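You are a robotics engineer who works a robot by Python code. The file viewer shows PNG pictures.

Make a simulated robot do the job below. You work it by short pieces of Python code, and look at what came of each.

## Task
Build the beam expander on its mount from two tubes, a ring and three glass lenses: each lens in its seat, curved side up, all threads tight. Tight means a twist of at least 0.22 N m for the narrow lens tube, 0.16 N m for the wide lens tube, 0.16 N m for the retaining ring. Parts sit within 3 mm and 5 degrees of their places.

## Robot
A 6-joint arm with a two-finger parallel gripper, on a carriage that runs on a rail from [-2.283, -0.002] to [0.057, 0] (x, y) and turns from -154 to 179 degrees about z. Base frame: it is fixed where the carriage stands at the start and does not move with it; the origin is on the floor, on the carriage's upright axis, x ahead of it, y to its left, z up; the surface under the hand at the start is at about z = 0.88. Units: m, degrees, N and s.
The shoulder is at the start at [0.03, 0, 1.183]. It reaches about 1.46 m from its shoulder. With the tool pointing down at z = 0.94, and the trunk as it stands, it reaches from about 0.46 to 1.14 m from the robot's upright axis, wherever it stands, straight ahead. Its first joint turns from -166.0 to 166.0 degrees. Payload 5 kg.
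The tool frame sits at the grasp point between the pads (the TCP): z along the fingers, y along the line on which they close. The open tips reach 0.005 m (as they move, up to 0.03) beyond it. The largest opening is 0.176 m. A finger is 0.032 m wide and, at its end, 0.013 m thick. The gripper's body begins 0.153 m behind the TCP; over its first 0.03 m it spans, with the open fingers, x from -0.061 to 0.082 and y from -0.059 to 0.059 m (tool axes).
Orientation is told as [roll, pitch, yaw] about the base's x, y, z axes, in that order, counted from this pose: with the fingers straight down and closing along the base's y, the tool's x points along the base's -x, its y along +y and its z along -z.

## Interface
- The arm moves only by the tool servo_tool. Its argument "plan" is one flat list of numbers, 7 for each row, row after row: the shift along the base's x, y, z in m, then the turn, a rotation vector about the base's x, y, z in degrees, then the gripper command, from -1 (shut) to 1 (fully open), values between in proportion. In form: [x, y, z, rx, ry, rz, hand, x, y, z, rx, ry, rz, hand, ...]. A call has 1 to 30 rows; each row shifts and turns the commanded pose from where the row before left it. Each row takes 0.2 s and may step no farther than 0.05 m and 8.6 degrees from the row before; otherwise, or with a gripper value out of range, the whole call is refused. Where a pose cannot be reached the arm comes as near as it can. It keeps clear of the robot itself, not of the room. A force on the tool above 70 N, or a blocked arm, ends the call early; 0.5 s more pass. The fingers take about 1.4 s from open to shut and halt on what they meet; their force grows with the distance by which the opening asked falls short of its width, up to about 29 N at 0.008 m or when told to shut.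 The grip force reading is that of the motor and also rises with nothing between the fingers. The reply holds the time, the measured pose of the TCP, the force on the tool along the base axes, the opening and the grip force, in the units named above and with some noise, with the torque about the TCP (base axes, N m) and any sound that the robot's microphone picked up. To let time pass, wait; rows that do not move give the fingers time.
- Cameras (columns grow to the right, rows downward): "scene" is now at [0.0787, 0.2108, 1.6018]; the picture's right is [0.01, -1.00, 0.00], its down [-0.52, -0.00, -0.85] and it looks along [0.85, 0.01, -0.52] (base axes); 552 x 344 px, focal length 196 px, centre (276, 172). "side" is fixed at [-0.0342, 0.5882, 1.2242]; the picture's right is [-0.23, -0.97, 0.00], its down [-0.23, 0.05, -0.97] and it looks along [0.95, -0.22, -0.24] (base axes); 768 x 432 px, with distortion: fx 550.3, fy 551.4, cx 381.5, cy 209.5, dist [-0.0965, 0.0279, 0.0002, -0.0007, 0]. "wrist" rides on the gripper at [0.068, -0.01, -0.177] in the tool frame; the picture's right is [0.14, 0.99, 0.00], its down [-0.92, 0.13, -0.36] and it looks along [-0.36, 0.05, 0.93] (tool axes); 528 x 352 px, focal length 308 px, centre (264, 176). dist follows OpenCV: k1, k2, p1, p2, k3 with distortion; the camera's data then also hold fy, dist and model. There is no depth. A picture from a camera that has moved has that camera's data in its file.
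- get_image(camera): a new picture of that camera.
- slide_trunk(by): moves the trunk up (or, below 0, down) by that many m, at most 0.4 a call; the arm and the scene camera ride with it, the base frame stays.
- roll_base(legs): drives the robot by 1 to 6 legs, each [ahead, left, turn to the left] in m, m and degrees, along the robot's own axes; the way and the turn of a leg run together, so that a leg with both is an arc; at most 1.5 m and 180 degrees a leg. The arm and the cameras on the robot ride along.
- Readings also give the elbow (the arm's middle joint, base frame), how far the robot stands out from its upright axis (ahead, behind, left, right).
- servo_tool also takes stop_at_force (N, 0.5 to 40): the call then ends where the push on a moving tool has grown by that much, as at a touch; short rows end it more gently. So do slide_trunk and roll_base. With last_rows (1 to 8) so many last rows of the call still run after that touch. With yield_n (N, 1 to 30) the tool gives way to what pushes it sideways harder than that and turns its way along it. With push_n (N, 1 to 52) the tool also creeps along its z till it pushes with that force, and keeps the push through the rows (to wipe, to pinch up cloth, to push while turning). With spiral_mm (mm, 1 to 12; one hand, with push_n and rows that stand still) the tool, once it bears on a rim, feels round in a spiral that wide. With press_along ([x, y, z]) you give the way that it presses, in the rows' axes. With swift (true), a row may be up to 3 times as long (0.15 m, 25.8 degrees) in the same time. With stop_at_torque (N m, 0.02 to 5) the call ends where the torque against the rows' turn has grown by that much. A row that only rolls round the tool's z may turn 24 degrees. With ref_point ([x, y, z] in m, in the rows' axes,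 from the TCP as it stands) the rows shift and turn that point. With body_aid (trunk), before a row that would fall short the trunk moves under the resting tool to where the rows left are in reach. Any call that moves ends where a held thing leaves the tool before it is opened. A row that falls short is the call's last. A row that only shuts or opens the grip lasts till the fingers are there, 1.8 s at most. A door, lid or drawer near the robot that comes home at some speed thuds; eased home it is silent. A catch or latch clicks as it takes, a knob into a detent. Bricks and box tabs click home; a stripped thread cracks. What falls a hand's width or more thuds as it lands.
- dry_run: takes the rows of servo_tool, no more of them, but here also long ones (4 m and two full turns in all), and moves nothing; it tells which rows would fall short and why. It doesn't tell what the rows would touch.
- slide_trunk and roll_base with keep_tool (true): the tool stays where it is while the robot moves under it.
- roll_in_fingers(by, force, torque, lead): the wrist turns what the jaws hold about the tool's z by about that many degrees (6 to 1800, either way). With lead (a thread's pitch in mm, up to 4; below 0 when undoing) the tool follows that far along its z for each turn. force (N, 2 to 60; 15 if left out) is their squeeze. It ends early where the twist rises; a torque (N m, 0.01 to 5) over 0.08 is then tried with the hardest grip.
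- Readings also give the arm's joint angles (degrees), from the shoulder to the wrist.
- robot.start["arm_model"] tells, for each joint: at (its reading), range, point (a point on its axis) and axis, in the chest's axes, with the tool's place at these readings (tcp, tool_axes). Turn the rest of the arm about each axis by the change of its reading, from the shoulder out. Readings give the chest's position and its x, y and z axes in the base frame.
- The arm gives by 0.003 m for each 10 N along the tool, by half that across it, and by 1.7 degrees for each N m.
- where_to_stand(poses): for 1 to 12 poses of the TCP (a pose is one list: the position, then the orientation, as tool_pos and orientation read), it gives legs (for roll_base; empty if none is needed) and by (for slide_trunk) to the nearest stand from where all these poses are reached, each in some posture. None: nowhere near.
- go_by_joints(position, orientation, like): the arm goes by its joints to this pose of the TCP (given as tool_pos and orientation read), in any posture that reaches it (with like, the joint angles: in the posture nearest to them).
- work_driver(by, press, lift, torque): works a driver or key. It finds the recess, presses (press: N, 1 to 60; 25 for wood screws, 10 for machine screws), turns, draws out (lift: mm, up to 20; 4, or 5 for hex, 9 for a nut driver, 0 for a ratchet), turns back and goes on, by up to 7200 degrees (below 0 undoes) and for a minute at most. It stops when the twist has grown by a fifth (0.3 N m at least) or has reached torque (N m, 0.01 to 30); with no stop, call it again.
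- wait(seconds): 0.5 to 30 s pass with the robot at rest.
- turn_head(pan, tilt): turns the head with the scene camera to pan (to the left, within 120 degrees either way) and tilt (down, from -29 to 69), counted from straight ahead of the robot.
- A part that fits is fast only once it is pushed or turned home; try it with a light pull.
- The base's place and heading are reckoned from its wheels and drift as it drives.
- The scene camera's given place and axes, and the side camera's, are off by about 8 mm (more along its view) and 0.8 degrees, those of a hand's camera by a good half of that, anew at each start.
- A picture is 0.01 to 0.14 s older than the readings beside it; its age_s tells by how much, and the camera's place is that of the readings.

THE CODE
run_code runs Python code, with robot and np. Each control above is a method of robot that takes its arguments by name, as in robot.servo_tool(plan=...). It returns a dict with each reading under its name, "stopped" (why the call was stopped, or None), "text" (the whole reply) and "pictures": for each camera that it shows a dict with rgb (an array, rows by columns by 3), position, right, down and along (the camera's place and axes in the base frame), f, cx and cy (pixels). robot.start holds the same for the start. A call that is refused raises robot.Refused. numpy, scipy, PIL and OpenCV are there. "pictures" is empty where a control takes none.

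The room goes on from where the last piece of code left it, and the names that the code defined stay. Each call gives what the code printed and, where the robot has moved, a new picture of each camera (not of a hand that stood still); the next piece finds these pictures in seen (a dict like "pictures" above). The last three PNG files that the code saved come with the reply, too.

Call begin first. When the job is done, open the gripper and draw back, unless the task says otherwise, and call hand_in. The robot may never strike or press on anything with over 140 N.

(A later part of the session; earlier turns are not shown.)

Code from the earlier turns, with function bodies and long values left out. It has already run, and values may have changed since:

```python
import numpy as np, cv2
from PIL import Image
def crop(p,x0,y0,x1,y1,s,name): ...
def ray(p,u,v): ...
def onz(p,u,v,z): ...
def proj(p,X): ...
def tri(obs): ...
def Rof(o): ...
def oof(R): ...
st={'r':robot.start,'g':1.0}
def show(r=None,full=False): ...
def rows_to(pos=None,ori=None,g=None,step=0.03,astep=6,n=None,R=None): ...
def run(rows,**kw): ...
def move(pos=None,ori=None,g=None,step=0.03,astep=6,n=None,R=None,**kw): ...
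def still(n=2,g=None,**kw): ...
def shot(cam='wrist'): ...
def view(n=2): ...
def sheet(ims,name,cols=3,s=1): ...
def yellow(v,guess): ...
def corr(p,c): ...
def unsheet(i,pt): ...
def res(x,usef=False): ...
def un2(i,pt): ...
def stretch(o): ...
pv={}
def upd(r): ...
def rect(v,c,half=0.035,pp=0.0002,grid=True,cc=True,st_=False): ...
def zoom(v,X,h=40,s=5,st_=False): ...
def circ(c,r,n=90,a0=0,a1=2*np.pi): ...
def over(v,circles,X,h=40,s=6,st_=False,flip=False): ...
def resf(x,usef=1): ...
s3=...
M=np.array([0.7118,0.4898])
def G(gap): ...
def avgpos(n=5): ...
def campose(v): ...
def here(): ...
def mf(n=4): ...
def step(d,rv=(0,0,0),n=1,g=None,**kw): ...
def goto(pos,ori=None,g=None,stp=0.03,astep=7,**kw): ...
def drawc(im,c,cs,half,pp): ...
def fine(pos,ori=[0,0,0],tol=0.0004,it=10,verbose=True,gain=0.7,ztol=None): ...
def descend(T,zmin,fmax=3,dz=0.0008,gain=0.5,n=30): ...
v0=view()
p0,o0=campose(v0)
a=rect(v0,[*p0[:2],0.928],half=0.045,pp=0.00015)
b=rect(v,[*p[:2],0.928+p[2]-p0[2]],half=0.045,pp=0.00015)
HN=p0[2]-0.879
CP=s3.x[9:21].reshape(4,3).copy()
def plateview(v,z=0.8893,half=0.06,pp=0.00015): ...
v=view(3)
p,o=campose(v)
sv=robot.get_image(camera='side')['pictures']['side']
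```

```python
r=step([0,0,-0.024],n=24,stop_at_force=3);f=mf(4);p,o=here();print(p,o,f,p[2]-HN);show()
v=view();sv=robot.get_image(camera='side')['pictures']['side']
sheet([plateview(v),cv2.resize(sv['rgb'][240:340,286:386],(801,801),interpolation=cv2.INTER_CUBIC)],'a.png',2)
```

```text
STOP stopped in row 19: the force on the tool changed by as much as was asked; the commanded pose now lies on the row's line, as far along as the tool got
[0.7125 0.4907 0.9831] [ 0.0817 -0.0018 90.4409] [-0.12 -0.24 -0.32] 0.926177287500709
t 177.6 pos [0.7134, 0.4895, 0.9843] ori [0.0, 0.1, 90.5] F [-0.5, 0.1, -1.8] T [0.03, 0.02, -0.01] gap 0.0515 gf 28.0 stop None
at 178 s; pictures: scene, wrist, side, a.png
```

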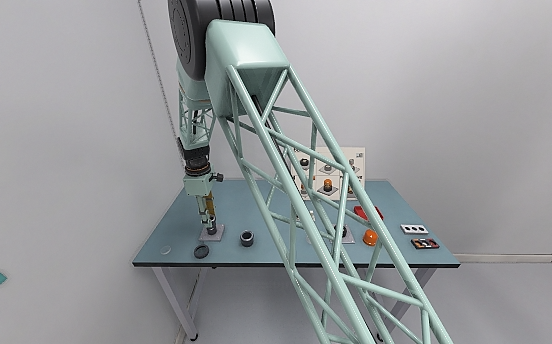

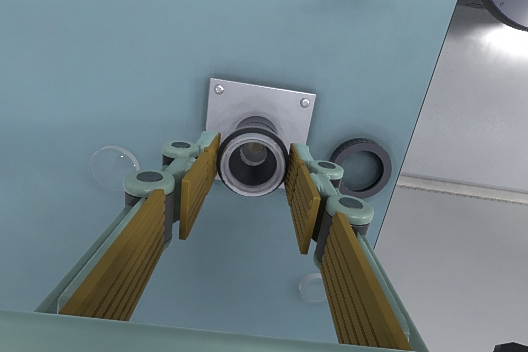

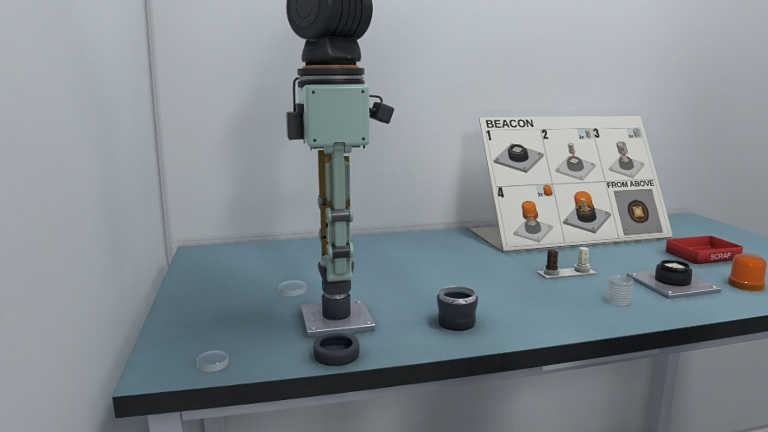

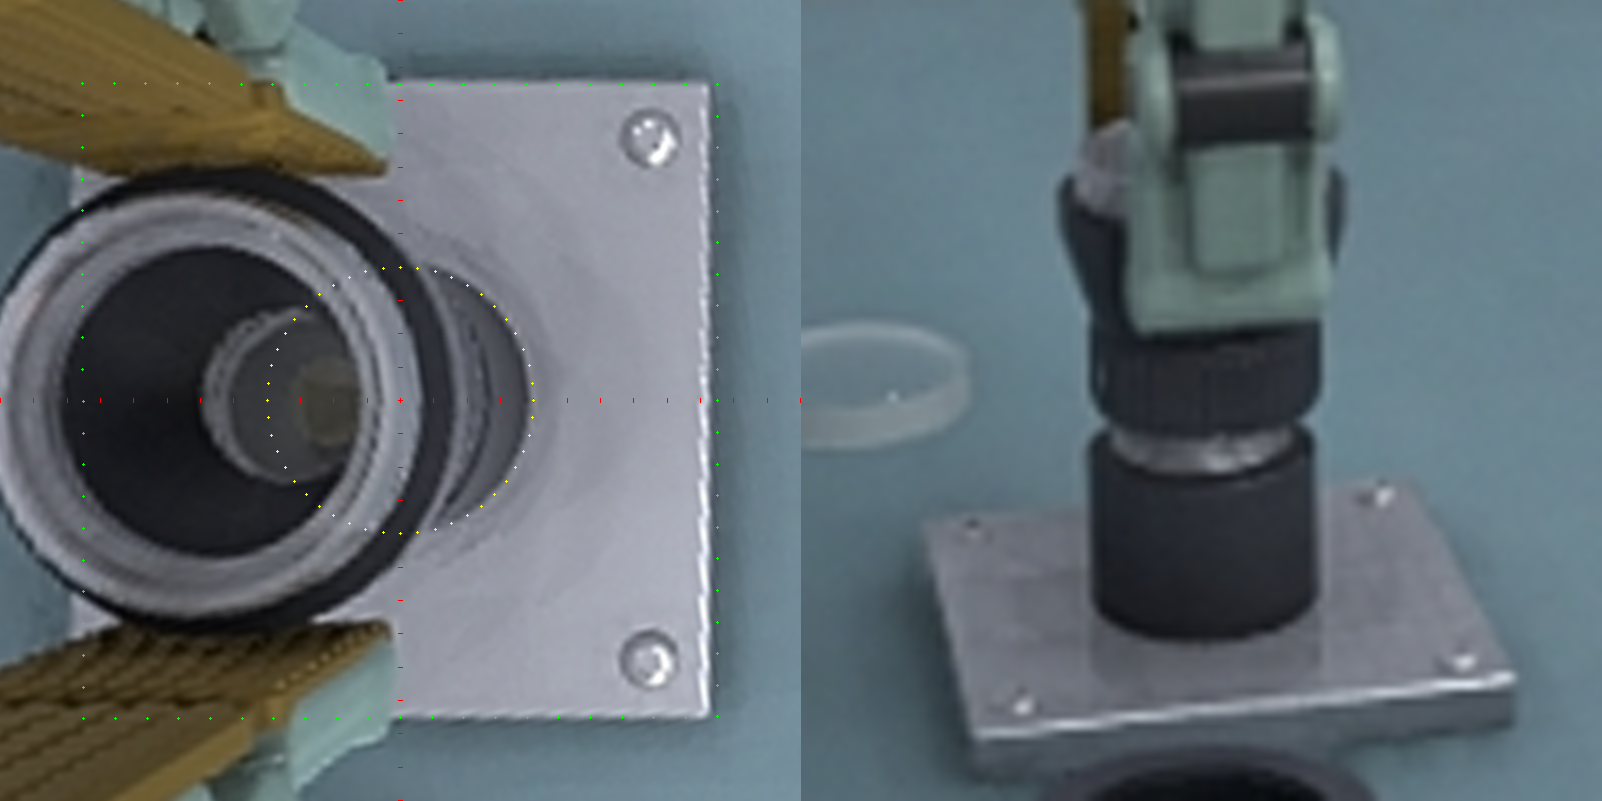

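```python
def turn(deg,per=10,**kw):
    n=int(np.ceil(abs(deg)/per))
    r=run([[0,0,0,0,0,deg/n,st['g']]]*n,**kw)
    p,o=here();print('turn',deg,'pos',p,r['tool_pos'],'ori',np.round(o,1),'F',r['force'],'T',r['ft_torque'],'gap',r['finger_gap'])
    return r
r=still(6,push_n=5);print(r['text']);print(here())
for i in range(2): turn(40,push_n=5)
for i in range(3): r=turn(-40,push_n=5,stop_at_torque=0.15)
print(r['text'])
```

```text
time_s: 179.5
tool_pos: [0.7129, 0.49, 0.98]
orientation: [0.4, 0.0, 90.5]
force: [-2.7, 3.2, 0.8]
mean force: [-1.16, 0.57, 0.84]
ft_torque: [0.03, 0.17, 0.0]
finger_gap: 0.0515
grasp_force: 28.7
joint angles: [-35.6, 43.9, 0.0, 92.1, 0.2, 44.3, -54.9]
elbow: [0.4206, 0.2804, 1.6184]
joints allow a turn about the tool's z of: [220.0, -110.0]
trunk travel left (down, up): [-0.15, 0.2]
robot x, y, heading: [0.0034, 0.0009, -0.2]
stands out: [0.786, 2.513, 0.56, 0.247]
chest position: [0.0002, 0.0013, 1.1829]
chest axes: [[1.0, 0.0002, 0.0001], [-0.0002, 1.0, -0.0001], [-0.0001, 0.0001, 1.0]]
head pan, tilt: [0.5, 31.5]
(array([0.7096, 0.4892, 0.9804]), array([ 0.3444,  0.0946, 90.4756]))
turn 40 pos [0.7104 0.489  0.9785] [0.7125, 0.4889, 0.9776] ori [ -0.3  -0.  129.8] F [-1.4, 2.1, 0.5] T [0.12, 0.02, -0.29] gap 0.0501
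turn 40 pos [0.7123 0.4898 0.9749] [0.7126, 0.4906, 0.9752] ori [ -0.3   0.3 170.4] F [0.9, 3.4, 0.9] T [0.06, -0.02, -0.07] gap 0.0508
turn -40 pos [0.7118 0.4898 0.9749] [0.7111, 0.4897, 0.9756] ori [ -0.4   0.3 130.7] F [0.3, 2.6, 3.0] T [0.02, 0.01, -0.01] gap 0.0508
turn -40 pos [0.7117 0.4897 0.975 ] [0.7106, 0.4896, 0.9755] ori [-0.3  0.3 90.7] F [-3.3, 0.0, 3.0] T [-0.02, -0.03, 0.07] gap 0.0508
turn -40 pos [0.7098 0.4894 0.9733] [0.7115, 0.4894, 0.9741] ori [-0.1 -0.  50.8] F [-2.5, 0.5, 2.0] T [0.03, -0.07, 0.04] gap 0.0508
time_s: 185.9
tool_pos: [0.7115, 0.4894, 0.9741]
orientation: [-0.1, 0.1, 50.6]
force: [-2.5, 0.5, 2.0]
ft_torque: [0.03, -0.07, 0.04]
finger_gap: 0.0508
grasp_force: 26.6
joint angles: [-35.8, 44.1, 0.0, 92.6, -0.2, 43.4, -14.7]
elbow: [0.4215, 0.2828, 1.6195]
joints allow a turn about the tool's z of: [180.0, -150.0]
trunk travel left (down, up): [-0.15, 0.2]
robot x, y, heading: [0.0034, 0.0009, -0.2]
stands out: [0.783, 2.513, 0.56, 0.247]
chest position: [0.0002, 0.001, 1.1829]
chest axes: [[1.0, 0.0, 0.0002], [0.0, 1.0, 0.0001], [-0.0002, -0.0001, 1.0]]
head pan, tilt: [0.5, 31.5]
at 186 s; pictures: scene, wrist, side
```

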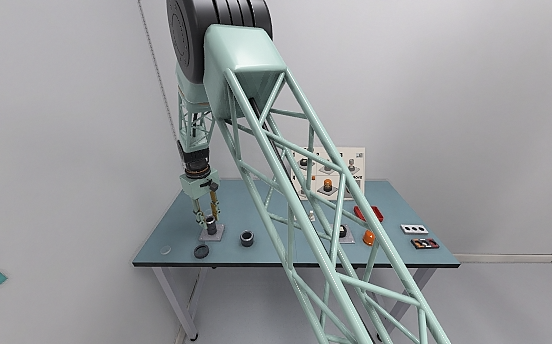

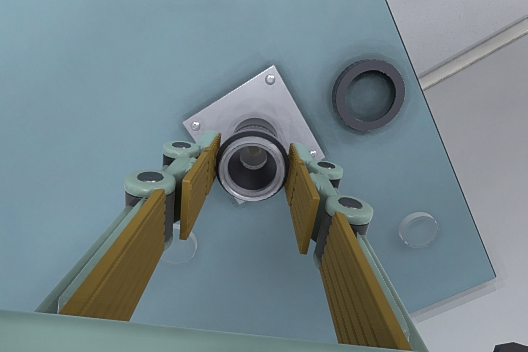

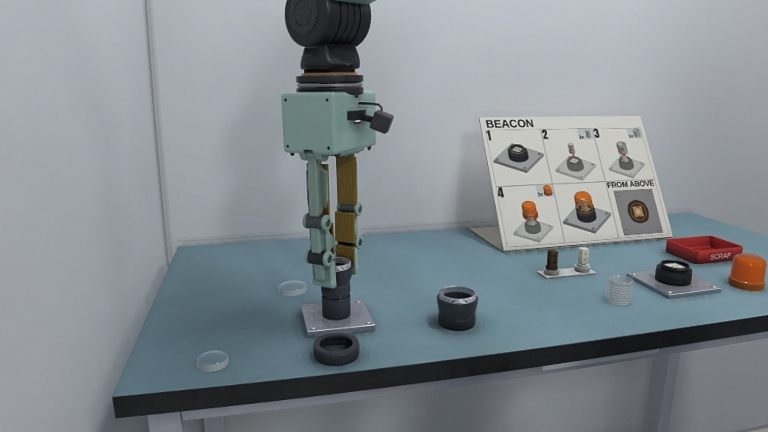

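```python
def sideavg(n=4,gam=0.7):
    m=np.mean([robot.get_image(camera='side')['pictures']['side']['rgb'] for i in range(n)],0)
    return (255*(m/255)**gam).astype(np.uint8)
def sidecrop(y0=240,size=801,w=100):
    return cv2.resize(sideavg()[y0:y0+w,336-w//2:336+w//2],(size,size),interpolation=cv2.INTER_CUBIC)
def wimg():
    return robot.get_image(camera='wrist')['pictures']['wrist']
def wcrop(v,size=801): return cv2.resize((255*(v['rgb'][105:215,198:308]/255)**0.7).astype(np.uint8),(size,size),interpolation=cv2.INTER_CUBIC)
sheet([wcrop(pv['T1']),wcrop(wimg()),cv2.resize((255*(sv['rgb'][240:340,286:386]/255)**0.7).astype(np.uint8),(801,801),interpolation=cv2.INTER_CUBIC),sidecrop()],'a.png',2,0.8)
```

```text
at 186 s; pictures: a.png
```

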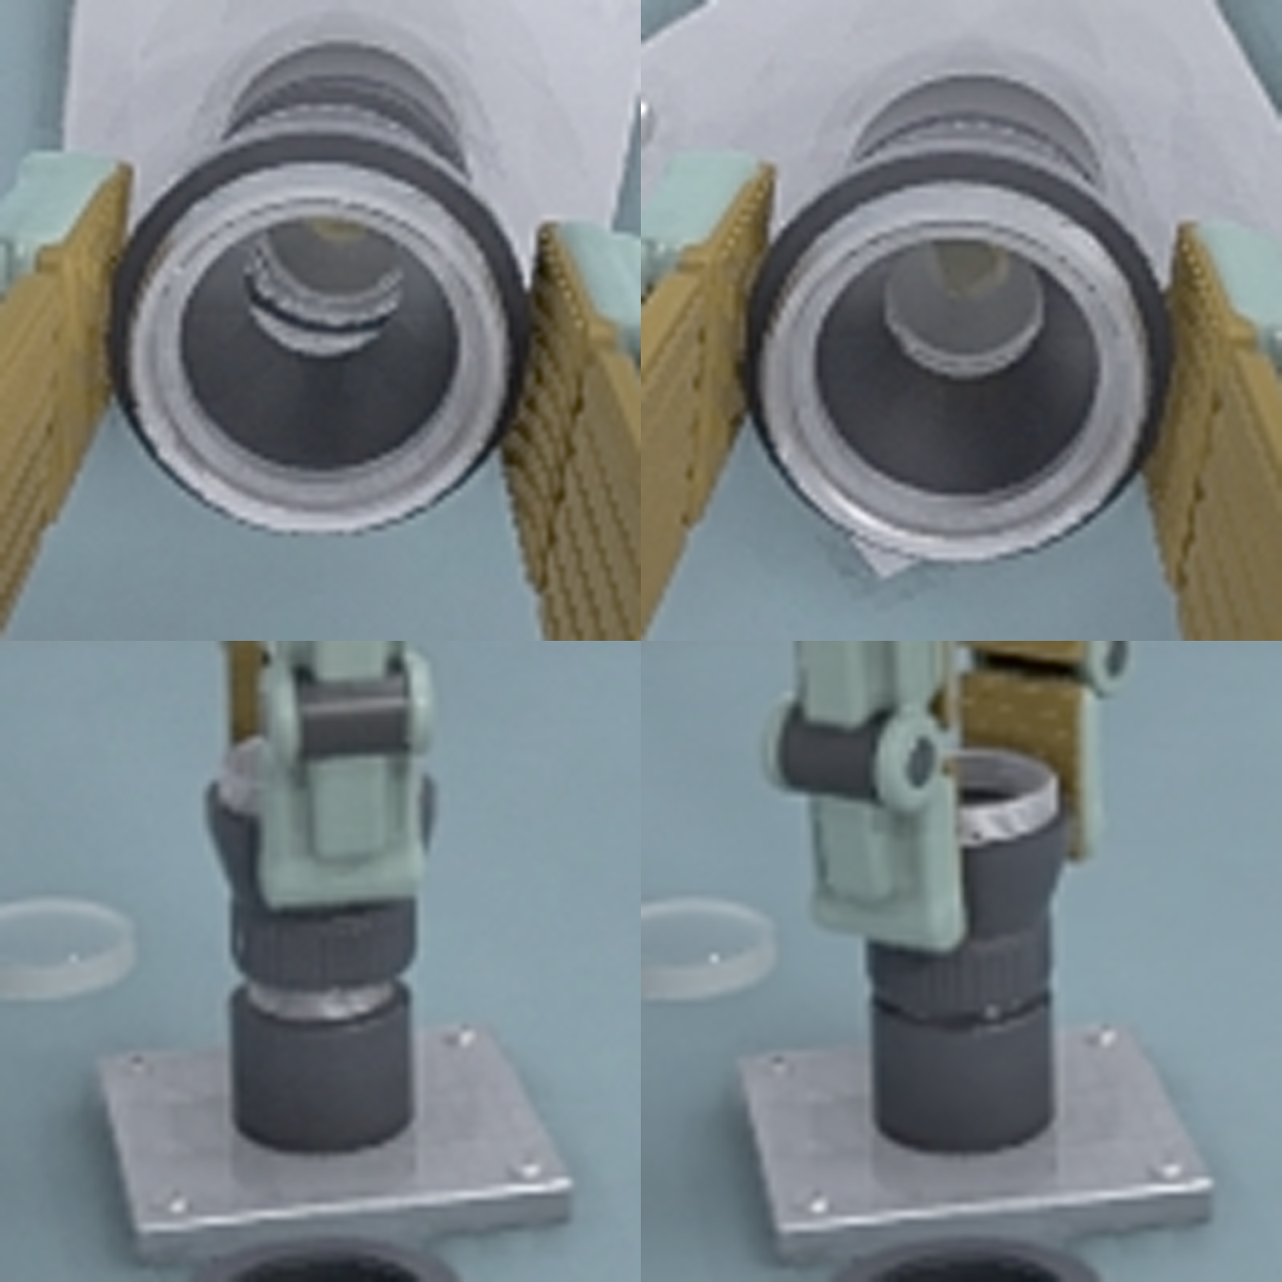

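```python
for i in range(4):
    r=turn(-42,per=7,push_n=3,stop_at_torque=0.15)
    if r['stopped']:break
print(r['text'])
sheet([wcrop(wimg()),sidecrop()],'a.png',2,0.8)
```

```text
turn -42 pos [0.7123 0.4904 0.9736] [0.7118, 0.4902, 0.9741] ori [0.1 0.4 8.7] F [-3.8, 4.2, 0.4] T [0.0, 0.07, 0.04] gap 0.0508
turn -42 pos [0.7113 0.4902 0.9733] [0.7119, 0.4903, 0.9738] ori [  0.1   0.4 -33. ] F [-2.0, 3.2, 2.3] T [0.01, 0.01, 0.04] gap 0.0508
turn -42 pos [0.7122 0.4897 0.9736] [0.7121, 0.4903, 0.9736] ori [ -0.2   0.3 -75.4] F [-2.1, 2.4, 0.7] T [0.07, -0.03, 0.01] gap 0.0508
turn -42 pos [0.7128 0.4907 0.9746] [0.7116, 0.4907, 0.973] ori [  -0.2    0.3 -117.1] F [-3.2, 3.7, 0.4] T [0.02, -0.01, 0.01] gap 0.0508
time_s: 192.4
tool_pos: [0.7116, 0.4907, 0.973]
orientation: [-0.1, 0.3, -117.3]
force: [-3.2, 3.7, 0.4]
ft_torque: [0.02, -0.01, 0.01]
finger_gap: 0.0508
grasp_force: 25.8
joint angles: [-35.6, 44.0, 0.0, 92.8, 0.4, 42.9, 152.5]
elbow: [0.4248, 0.2825, 1.6172]
joints allow a turn about the tool's z of: [20.0, -320.0]
trunk travel left (down, up): [-0.15, 0.2]
robot x, y, heading: [0.0034, 0.0009, -0.2]
stands out: [0.784, 2.513, 0.575, 0.247]
chest position: [0.0003, 0.0012, 1.1829]
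chest axes: [[1.0, 0.0, 0.0001], [0.0, 1.0, -0.0001], [-0.0001, 0.0001, 1.0]]
head pan, tilt: [0.5, 31.5]
at 192 s; pictures: scene, wrist, side, a.png
```

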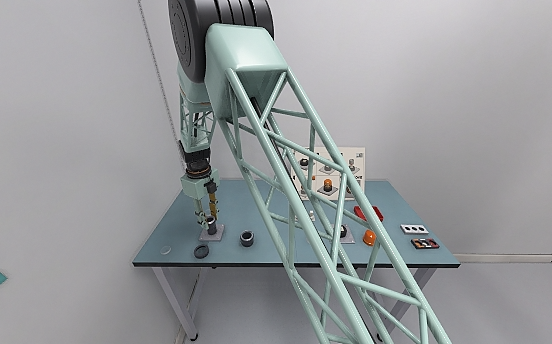

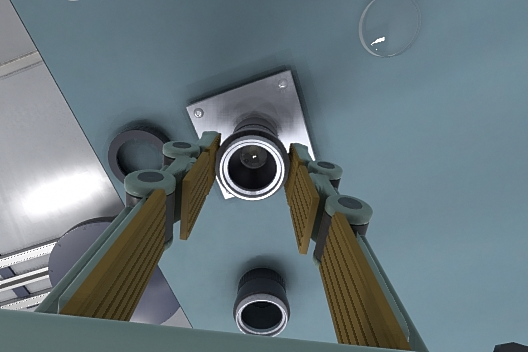

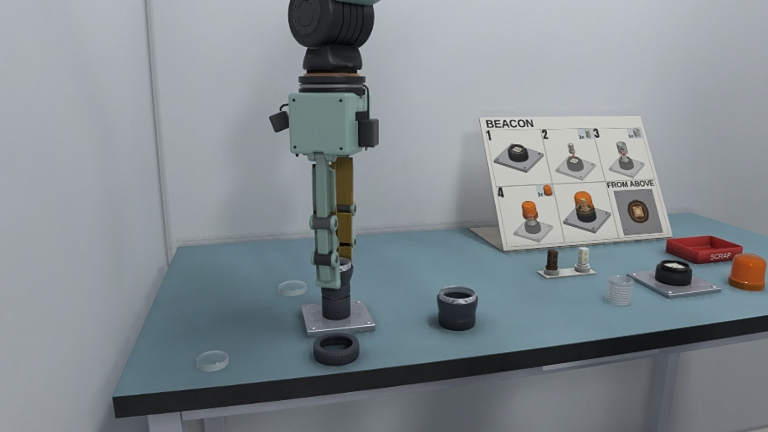

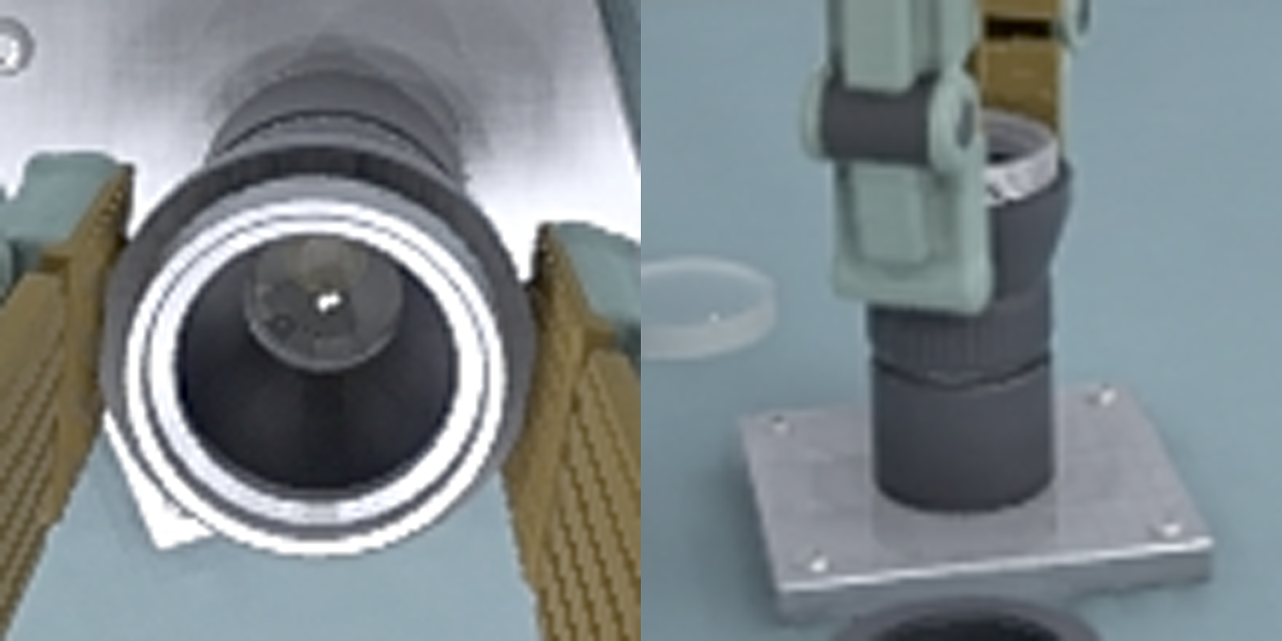

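```python
def regrip(width,back,gopen=None,sq=0.009):
    still(1,g=G(width+0.012));still(2)
    n=int(np.ceil(abs(back)/20));step([0,0,0],[0,0,back],n=n);still(2);show()
    still(1,g=G(width-sq));still(3);show()
step([-0.0006,0.0006,0]);print(mf())
regrip(0.0515,290)
for i in range(7):
    r=turn(-40,per=4,push_n=3,stop_at_torque=0.12)
    if r['stopped']:break
print(r['text'])
sheet([wcrop(wimg()),sidecrop()],'a.png',2,0.8)
```

```text
[-0.53  1.19  0.45]
t 199.3 pos [0.7124, 0.4896, 0.9712] ori [0.0, 0.0, 172.3] F [-0.1, 0.4, 0.2] T [-0.03, -0.02, -0.01] gap 0.064 gf 0.1 stop None
t 201.2 pos [0.7129, 0.4898, 0.9732] ori [0.0, 0.0, 172.3] F [-0.4, 4.2, -0.2] T [-0.01, -0.01, 0.01] gap 0.0508 gf 28.1 stop None
turn -40 pos [0.7119 0.4897 0.9721] [0.7127, 0.4895, 0.973] ori [  0.1   0.  132.3] F [0.0, 0.0, 5.1] T [0.01, 0.03, 0.01] gap 0.0508
turn -40 pos [0.7107 0.4894 0.9729] [0.7112, 0.4895, 0.9734] ori [ 0.   0.  92.3] F [-0.9, 0.2, 2.4] T [0.0, 0.01, 0.04] gap 0.0508
turn -40 pos [0.7108 0.4892 0.9722] [0.7108, 0.4896, 0.9732] ori [ 0.   0.3 52.3] F [-2.5, 1.3, 2.9] T [0.02, 0.01, 0.05] gap 0.0508
turn -40 pos [0.7115 0.4912 0.9711] [0.7107, 0.49, 0.9729] ori [ 0.2  0.3 12.5] F [-2.2, 3.4, 3.5] T [0.01, 0.16, 0.04] gap 0.0508
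turn -40 pos [0.7119 0.4905 0.9712] [0.7117, 0.4911, 0.9716] ori [  0.    0.5 -27.5] F [-2.6, 2.3, 1.9] T [0.08, 0.04, 0.04] gap 0.0508
turn -40 pos [0.7119 0.4898 0.9711] [0.7118, 0.4911, 0.9714] ori [ -0.1   0.3 -67.8] F [0.3, 1.4, 2.8] T [0.03, -0.02, 0.02] gap 0.0504
turn -40 pos [0.7123 0.4896 0.9714] [0.7119, 0.4911, 0.9711] ori [  -0.     0.1 -107.9] F [0.0, 3.8, 2.0] T [-0.05, 0.04, 0.04] gap 0.0504
time_s: 218.2
tool_pos: [0.7119, 0.4911, 0.9711]
orientation: [0.1, 0.2, -107.9]
force: [0.0, 3.8, 2.0]
ft_torque: [-0.05, 0.04, 0.04]
finger_gap: 0.0504
grasp_force: 27.0
joint angles: [-35.7, 44.3, 0.0, 92.7, 0.2, 43.0, 143.4]
elbow: [0.4249, 0.2824, 1.619]
joints allow a turn about the tool's z of: [30.0, -310.0]
trunk travel left (down, up): [-0.15, 0.2]
robot x, y, heading: [0.0034, 0.0009, -0.2]
stands out: [0.784, 2.513, 0.577, 0.247]
chest position: [0.0003, 0.0012, 1.1829]
chest axes: [[1.0, 0.0, 0.0001], [0.0, 1.0, -0.0001], [-0.0001, 0.0001, 1.0]]
head pan, tilt: [0.5, 31.5]
at 218 s; pictures: scene, wrist, side, a.png
```

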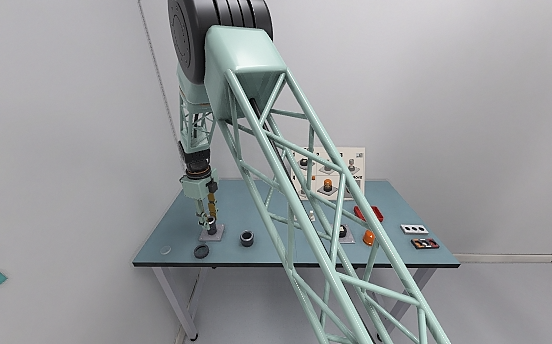

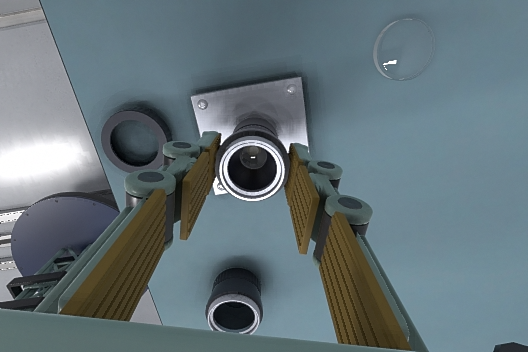

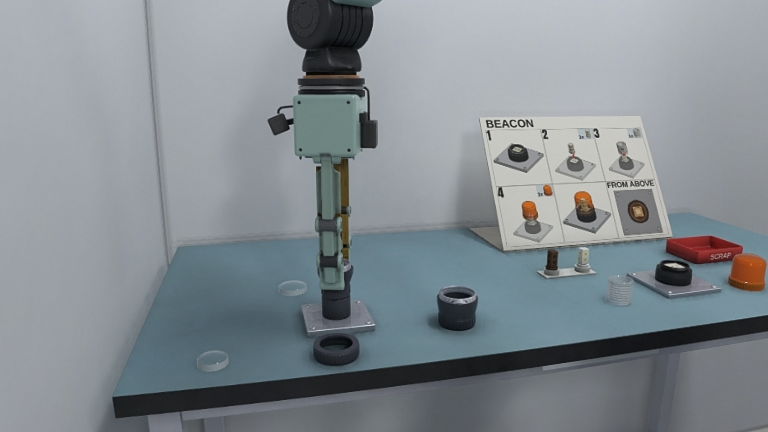

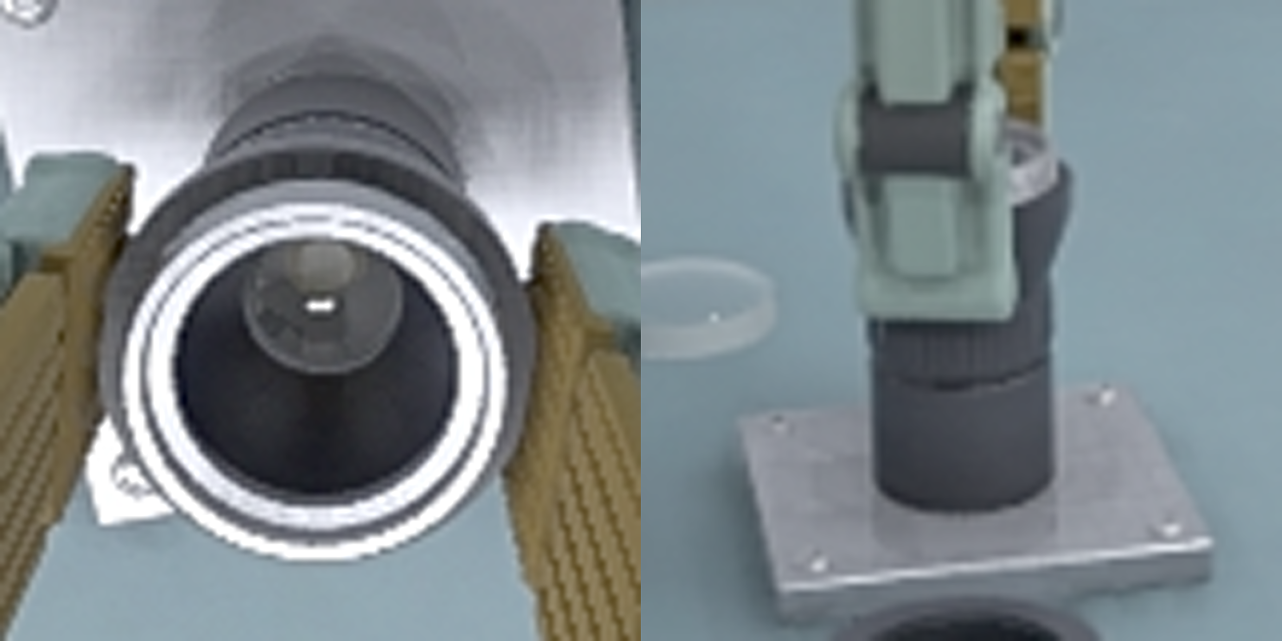

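```python
step([0,0.0004,0.0005])
regrip(0.0515,280)
for i in range(7):
    r=turn(-40,per=2.5,push_n=3,stop_at_torque=0.12)
    if r['stopped']:break
print(r['text'])
print(avgpos(4))
sheet([wcrop(wimg()),sidecrop()],'a.png',2,0.8)
```

```text
t 223.8 pos [0.7121, 0.4893, 0.9705] ori [0.2, 0.1, 172.2] F [0.3, 0.0, -0.3] T [0.01, 0.0, 0.0] gap 0.0636 gf 0.1 stop None
t 225.6 pos [0.7132, 0.4908, 0.9702] ori [0.2, 0.1, 172.2] F [-1.0, -0.2, -1.0] T [0.02, 0.01, -0.06] gap 0.051 gf 28.2 stop None
turn -40 pos [0.711  0.4902 0.9703] [0.7131, 0.4907, 0.97] ori [  0.2   0.2 132.2] F [-0.8, -0.7, 5.1] T [0.01, -0.04, 0.03] gap 0.051
turn -40 pos [0.7105 0.4899 0.9693] [0.713, 0.4906, 0.9699] ori [ 0.1  0.2 92.6] F [0.3, 0.2, 3.4] T [0.0, 0.03, 0.06] gap 0.051
turn -40 pos [0.7118 0.4907 0.9701] [0.7128, 0.4906, 0.9697] ori [ 0.   0.1 52.3] F [-0.1, 1.1, 2.6] T [0.01, 0.0, 0.01] gap 0.051
turn -40 pos [0.7123 0.4899 0.9696] [0.7128, 0.4894, 0.9692] ori [ 0.2  0.2 12.4] F [0.3, -0.5, 2.6] T [0.03, 0.02, -0.03] gap 0.051
turn -40 pos [0.7113 0.4908 0.9685] [0.7128, 0.4896, 0.969] ori [  0.2   0.1 -27.5] F [0.1, -0.1, 2.9] T [-0.06, 0.01, -0.02] gap 0.051
turn -40 pos [0.7133 0.4902 0.9709] [0.7129, 0.4897, 0.9688] ori [  0.1   0.2 -67.9] F [0.1, 3.1, 2.5] T [0.03, 0.02, 0.04] gap 0.051
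turn -40 pos [0.7123 0.4905 0.9682] [0.712, 0.4904, 0.9684] ori [  -0.2   -0.  -107.6] F [0.8, 2.7, 3.6] T [-0.01, 0.02, -0.04] gap 0.051
time_s: 250.5
tool_pos: [0.712, 0.4904, 0.9684]
orientation: [-0.1, 0.0, -107.5]
force: [0.8, 2.7, 3.6]
ft_torque: [-0.01, 0.02, -0.04]
finger_gap: 0.051
grasp_force: 28.5
joint angles: [-35.7, 44.4, 0.0, 92.6, 0.2, 43.0, 143.1]
elbow: [0.4267, 0.2848, 1.6145]
joints allow a turn about the tool's z of: [30.0, -310.0]
trunk travel left (down, up): [-0.15, 0.2]
robot x, y, heading: [0.0034, 0.0009, -0.2]
stands out: [0.785, 2.513, 0.577, 0.247]
chest position: [0.0004, 0.0013, 1.1829]
chest axes: [[1.0, 0.0002, 0.0], [-0.0002, 1.0, -0.0002], [0.0, 0.0002, 1.0]]
head pan, tilt: [0.5, 31.5]
(array([0.712 , 0.4904, 0.9684]), array([  -0.1,    0.2, -107.7]), array([0.0825, 3.395 , 2.815 ]), array([0.0375, 0.01  , 0.01  ]))
at 253 s; pictures: scene, wrist, side, a.png
```

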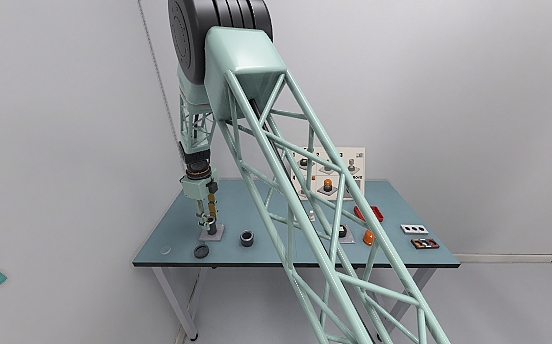

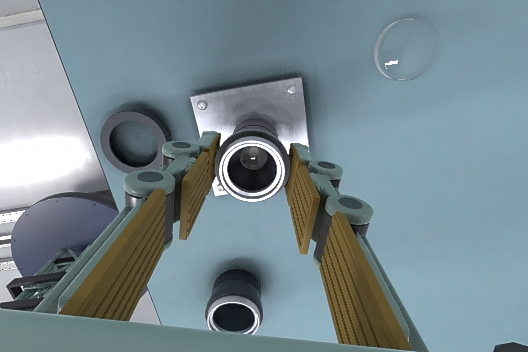

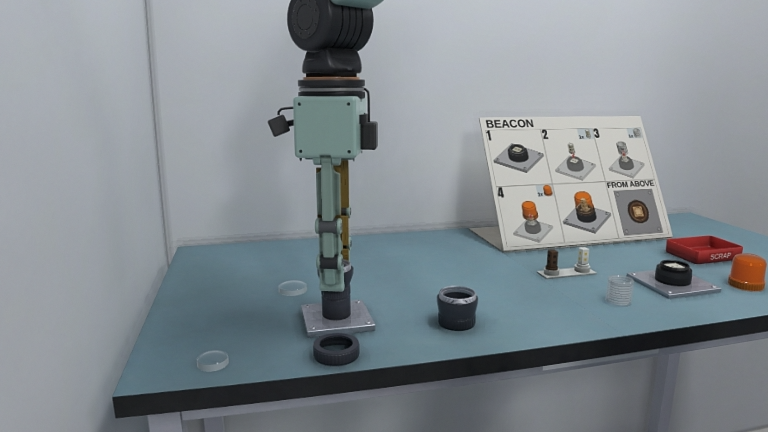

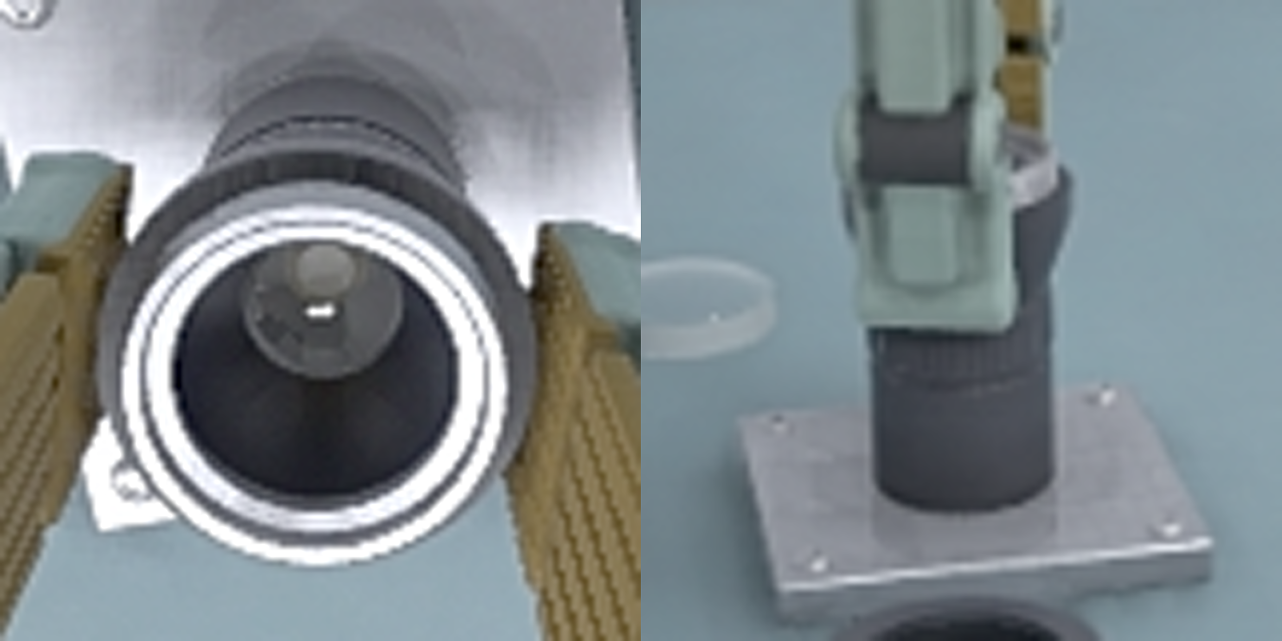

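```python
step([0,0.0003,0.001])
regrip(0.0515,280)
for i in range(7):
    r=turn(-40,per=2.5,push_n=3,stop_at_torque=0.12)
    if r['stopped']:break
print(r['text'])
print(avgpos(4))
sheet([wcrop(wimg()),sidecrop()],'a.png',2,0.8)
```

```text
t 258.0 pos [0.7117, 0.4895, 0.9698] ori [0.0, 0.2, 172.2] F [0.1, -0.2, 0.3] T [-0.02, 0.0, 0.03] gap 0.0629 gf 0.1 stop None
t 259.9 pos [0.7115, 0.4905, 0.9678] ori [-0.1, 0.2, 172.2] F [0.2, 1.2, 0.1] T [0.04, 0.0, -0.03] gap 0.0508 gf 28.6 stop None
turn -40 pos [0.7109 0.4904 0.9687] [0.7116, 0.4905, 0.9677] ori [ -0.1   0.2 132.1] F [-0.4, -0.2, 3.3] T [0.02, 0.03, 0.02] gap 0.0508
turn -40 pos [0.7112 0.4899 0.9688] [0.7116, 0.4905, 0.9675] ori [-0.1  0.1 92.4] F [0.4, 1.6, 2.9] T [-0.01, 0.01, 0.02] gap 0.0508
turn -40 pos [0.7112 0.4904 0.968 ] [0.7118, 0.4907, 0.9681] ori [-0.3  0.4 52.1] F [-1.6, 0.6, 1.8] T [-0.14, -0.04, 0.06] gap 0.0508
turn -40 pos [0.7125 0.4908 0.9679] [0.7118, 0.4908, 0.9678] ori [-0.2  0.  12.2] F [1.1, 0.3, 3.4] T [0.01, -0.02, 0.02] gap 0.0506
turn -40 pos [0.7115 0.4908 0.9684] [0.7118, 0.491, 0.9676] ori [ -0.3   0.  -27.5] F [-0.5, 1.2, 2.8] T [-0.03, -0.02, 0.03] gap 0.0506
STOP stopped in row 15: the torque grew by the amount asked; the commanded pose is now the measured one
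turn -40 pos [0.7118 0.4904 0.9676] [0.712, 0.4911, 0.9676] ori [ -0.3   0.2 -61.8] F [0.3, 1.3, 0.7] T [0.02, 0.0, -0.09] gap 0.0506
time_s: 283.6
tool_pos: [0.712, 0.4911, 0.9676]
orientation: [-0.2, 0.0, -61.9]
force: [0.3, 1.3, 0.7]
ft_torque: [0.02, 0.0, -0.09]
finger_gap: 0.0506
grasp_force: 27.4
joint angles: [-35.7, 44.6, 0.0, 92.5, 0.2, 43.2, 97.4]
elbow: [0.4243, 0.2832, 1.6141]
joints allow a turn about the tool's z of: [70.0, -270.0]
trunk travel left (down, up): [-0.15, 0.2]
robot x, y, heading: [0.0034, 0.0009, -0.2]
stands out: [0.786, 2.513, 0.569, 0.247]
chest position: [0.0004, 0.0011, 1.1829]
chest axes: [[1.0, -0.0002, 0.0], [0.0002, 1.0, 0.0], [0.0, 0.0, 1.0]]
head pan, tilt: [0.5, 31.5]
stopped in row 15: the torque grew by the amount asked; the commanded pose is now the measured one
(array([0.712 , 0.4911, 0.9676]), array([ -0.2 ,   0.1 , -61.65]), array([-0.0875,  0.2075,  0.085 ]), array([ 0.015 ,  0.01  , -0.0575]))
at 286 s; pictures: scene, wrist, side, a.png
```

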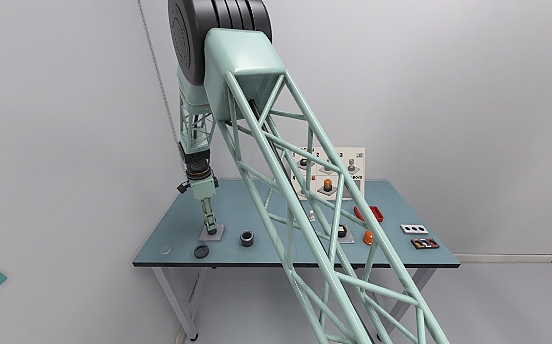

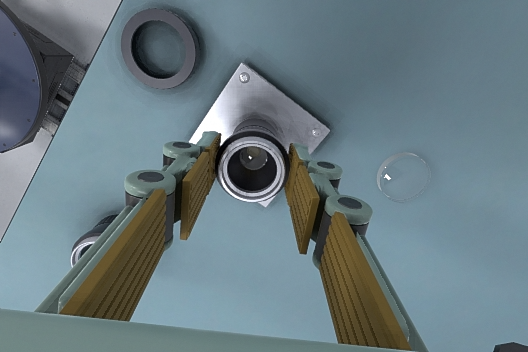

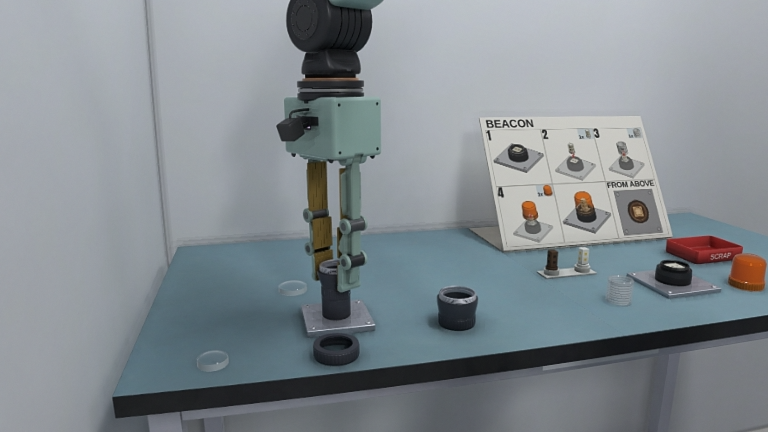

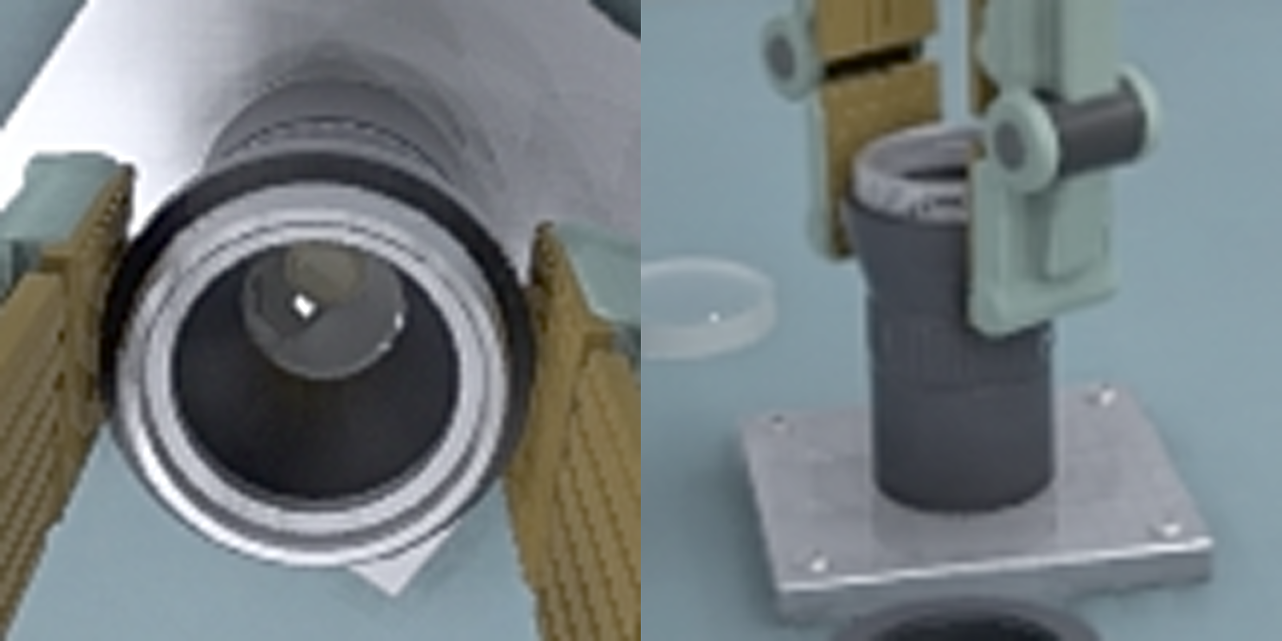

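```python
def tz(n=4):
    a=[]
    for i in range(n):
        r=still(1);a.append(r['ft_torque'][2])
    return np.array(a)
def tighten(target,d=1.0,nmax=30):
    for i in range(nmax):
        r=step([0,0,0],[0,0,-d]);t0=r['ft_torque'][2];a=tz(3)
        print(i,'yaw',st['r']['orientation'][2],'j7',st['r']['joint angles'][6],'Tz',t0,a,'F',st['r']['force'],'gap',st['r']['finger_gap'],st['r']['tool_pos'][2])
        if np.mean(np.r_[t0,a])>target:break
tighten(0.28,1.0,25)
```

```text
0 yaw -62.6 j7 98.1 Tz 0.14 [0.05 0.12 0.1 ] F [-0.3, 0.8, -1.1] gap 0.0506 0.9676
1 yaw -63.5 j7 99.0 Tz 0.15 [0.14 0.03 0.09] F [-0.7, 0.0, 0.1] gap 0.0506 0.9676
2 yaw -64.4 j7 99.9 Tz 0.15 [0.08 0.08 0.08] F [0.3, -0.3, 0.3] gap 0.0506 0.9676
3 yaw -65.5 j7 101.0 Tz 0.15 [0.19 0.13 0.09] F [0.2, 0.1, 0.5] gap 0.0506 0.9674
4 yaw -66.4 j7 101.9 Tz 0.15 [0.09 0.15 0.16] F [0.0, -0.4, -0.3] gap 0.0506 0.9674
5 yaw -67.2 j7 102.8 Tz 0.14 [0.11 0.08 0.1 ] F [1.8, -0.4, -0.1] gap 0.0506 0.9674
6 yaw -68.4 j7 103.9 Tz 0.14 [0.19 0.13 0.08] F [4.2, 0.3, -0.4] gap 0.0506 0.9674
7 yaw -69.3 j7 104.8 Tz 0.17 [0.07 0.1  0.06] F [-0.1, -0.2, 0.5] gap 0.0506 0.9674
8 yaw -70.5 j7 106.0 Tz 0.19 [0.11 0.07 0.12] F [-0.4, 0.5, 0.7] gap 0.0506 0.9674
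9 yaw -71.5 j7 106.9 Tz 0.19 [0.15 0.09 0.04] F [-0.3, 0.2, 0.0] gap 0.0506 0.9674
10 yaw -72.4 j7 107.8 Tz 0.22 [0.17 0.1  0.06] F [0.6, 0.6, -0.3] gap 0.0506 0.9674
11 yaw -73.3 j7 108.8 Tz 0.22 [0.19 0.17 0.14] F [0.1, 0.3, 0.1] gap 0.0506 0.9674
12 yaw -74.4 j7 109.7 Tz 0.19 [0.15 0.13 0.  ] F [1.0, -0.5, 0.5] gap 0.0506 0.9674
13 yaw -75.4 j7 110.9 Tz 0.2 [0.05 0.13 0.06] F [0.2, -0.3, 0.2] gap 0.0506 0.9674
14 yaw -76.5 j7 111.8 Tz 0.18 [0.12 0.09 0.1 ] F [0.7, 0.0, -0.7] gap 0.0506 0.9674
15 yaw -77.2 j7 112.7 Tz 0.2 [0.17 0.11 0.04] F [-0.9, -0.1, -0.4] gap 0.0506 0.9674
16 yaw -78.5 j7 113.9 Tz 0.23 [0.14 0.07 0.  ] F [0.5, 0.3, -0.1] gap 0.0506 0.9674
17 yaw -79.4 j7 114.7 Tz 0.21 [0.19 0.13 0.07] F [-0.3, 0.0, 0.5] gap 0.0506 0.9674
18 yaw -80.4 j7 115.8 Tz 0.23 [0.18 0.17 0.05] F [-0.7, 0.3, -0.5] gap 0.0506 0.9674
19 yaw -81.3 j7 116.8 Tz 0.21 [0.24 0.2  0.04] F [0.6, -0.1, 0.2] gap 0.0506 0.9674
20 yaw -82.5 j7 117.8 Tz 0.23 [0.23 0.17 0.14] F [0.3, -3.3, 0.2] gap 0.0506 0.9674
21 yaw -83.5 j7 118.8 Tz 0.25 [0.23 0.16 0.16] F [0.6, -2.5, -0.7] gap 0.0506 0.9674
22 yaw -84.4 j7 119.8 Tz 0.26 [0.21 0.09 0.13] F [0.1, -3.2, 0.4] gap 0.0506 0.9674
23 yaw -85.5 j7 120.8 Tz 0.19 [0.22 0.17 0.09] F [-0.9, 0.3, 0.5] gap 0.0506 0.9674
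24 yaw -86.2 j7 121.7 Tz 0.25 [0.17 0.19 0.12] F [-0.3, 0.4, -0.2] gap 0.0506 0.9674
at 319 s; pictures: scene, wrist, side
```

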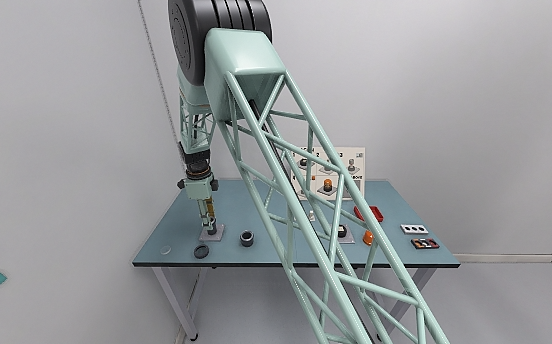

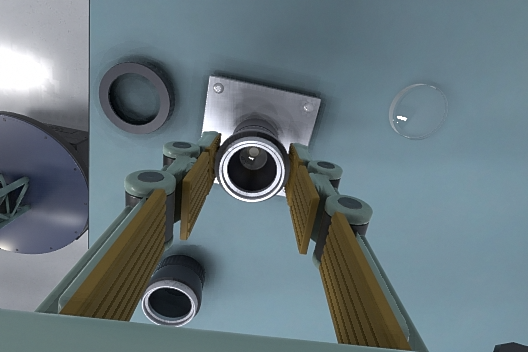

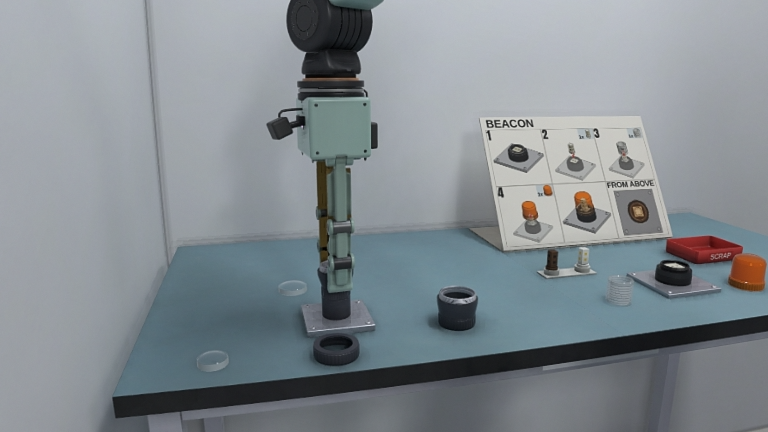

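```python
def tighten(target,d=1.5,nmax=20,k=3):
    h=[]
    for i in range(nmax):
        r=step([0,0,0],[0,0,-d]);h.append(r['ft_torque'][2])
        print(i,'yaw',r['orientation'][2],'Tz',h[-1],'F',r['force'],'gap',r['finger_gap'],r['tool_pos'][2])
        if r['stopped'] or (len(h)>=k and np.mean(h[-k:])>target) or h[-1]>target+0.1:break
tighten(0.305,1.5,18)
```

```text
0 yaw -87.7 Tz 0.2 F [-0.5, -0.1, -1.0] gap 0.0506 0.9674
1 yaw -89.0 Tz 0.25 F [-0.5, -0.1, 0.5] gap 0.0506 0.9674
2 yaw -90.6 Tz 0.24 F [0.1, 0.2, 0.8] gap 0.0506 0.9674
3 yaw -92.2 Tz 0.25 F [0.2, -0.3, -0.1] gap 0.0506 0.9674
4 yaw -93.5 Tz 0.25 F [0.3, -1.2, 1.0] gap 0.0506 0.9674
5 yaw -95.1 Tz 0.27 F [-0.1, 0.3, 1.0] gap 0.0506 0.9674
6 yaw -96.4 Tz 0.33 F [0.6, -0.5, 0.0] gap 0.0506 0.9674
7 yaw -98.1 Tz 0.29 F [-0.8, 0.1, 0.4] gap 0.0506 0.9674
8 yaw -99.7 Tz 0.3 F [0.2, -2.4, -1.3] gap 0.0506 0.9674
at 323 s; pictures: scene, wrist, side
```

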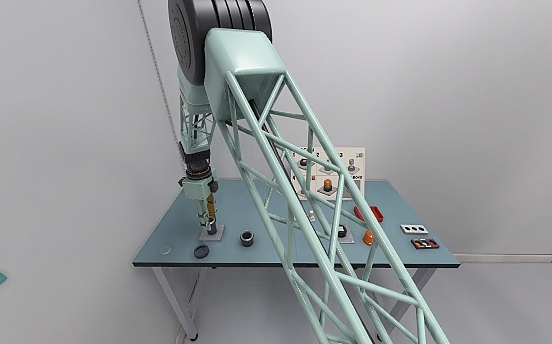

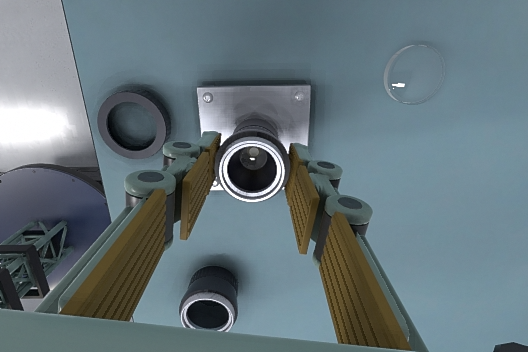

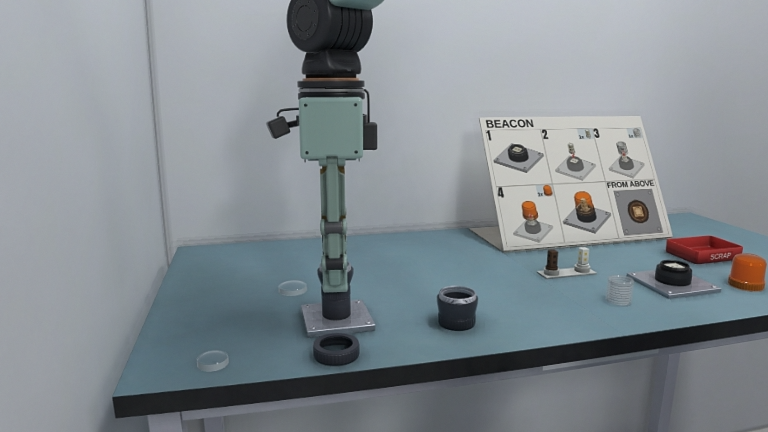

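```python
tighten(0.5,1.5,2)
still(1,g=G(0.07));still(2)
step([0,0,0.06],n=3)
goto([*M+[0.02,0],1.035],[0,0,-50],g=G(0.11),astep=8);pv['U1']=view(3)
goto([*M+[0.02,0],1.035],[0,0,0],astep=8);pv['U2']=view(3)
goto([0.70,0.49,1.015],[0,-40,0]);pv['U3']=view(3)
cs=[([*M,0.919],0.0205),([*M,0.960],0.0255),([*M,0.968],0.0222),([*M,0.964],0.017)]
sheet([over(pv[k],cs,[*M,0.95],55,5,flip=True) for k in ['U1','U2','U3']],'a.png',3)
```

```text
0 yaw -100.8 Tz 0.35 F [0.3, -0.4, 0.5] gap 0.0506 0.9674
1 yaw -102.4 Tz 0.32 F [0.5, -0.7, 0.1] gap 0.0506 0.9674
at 333 s; pictures: scene, wrist, side, a.png
```

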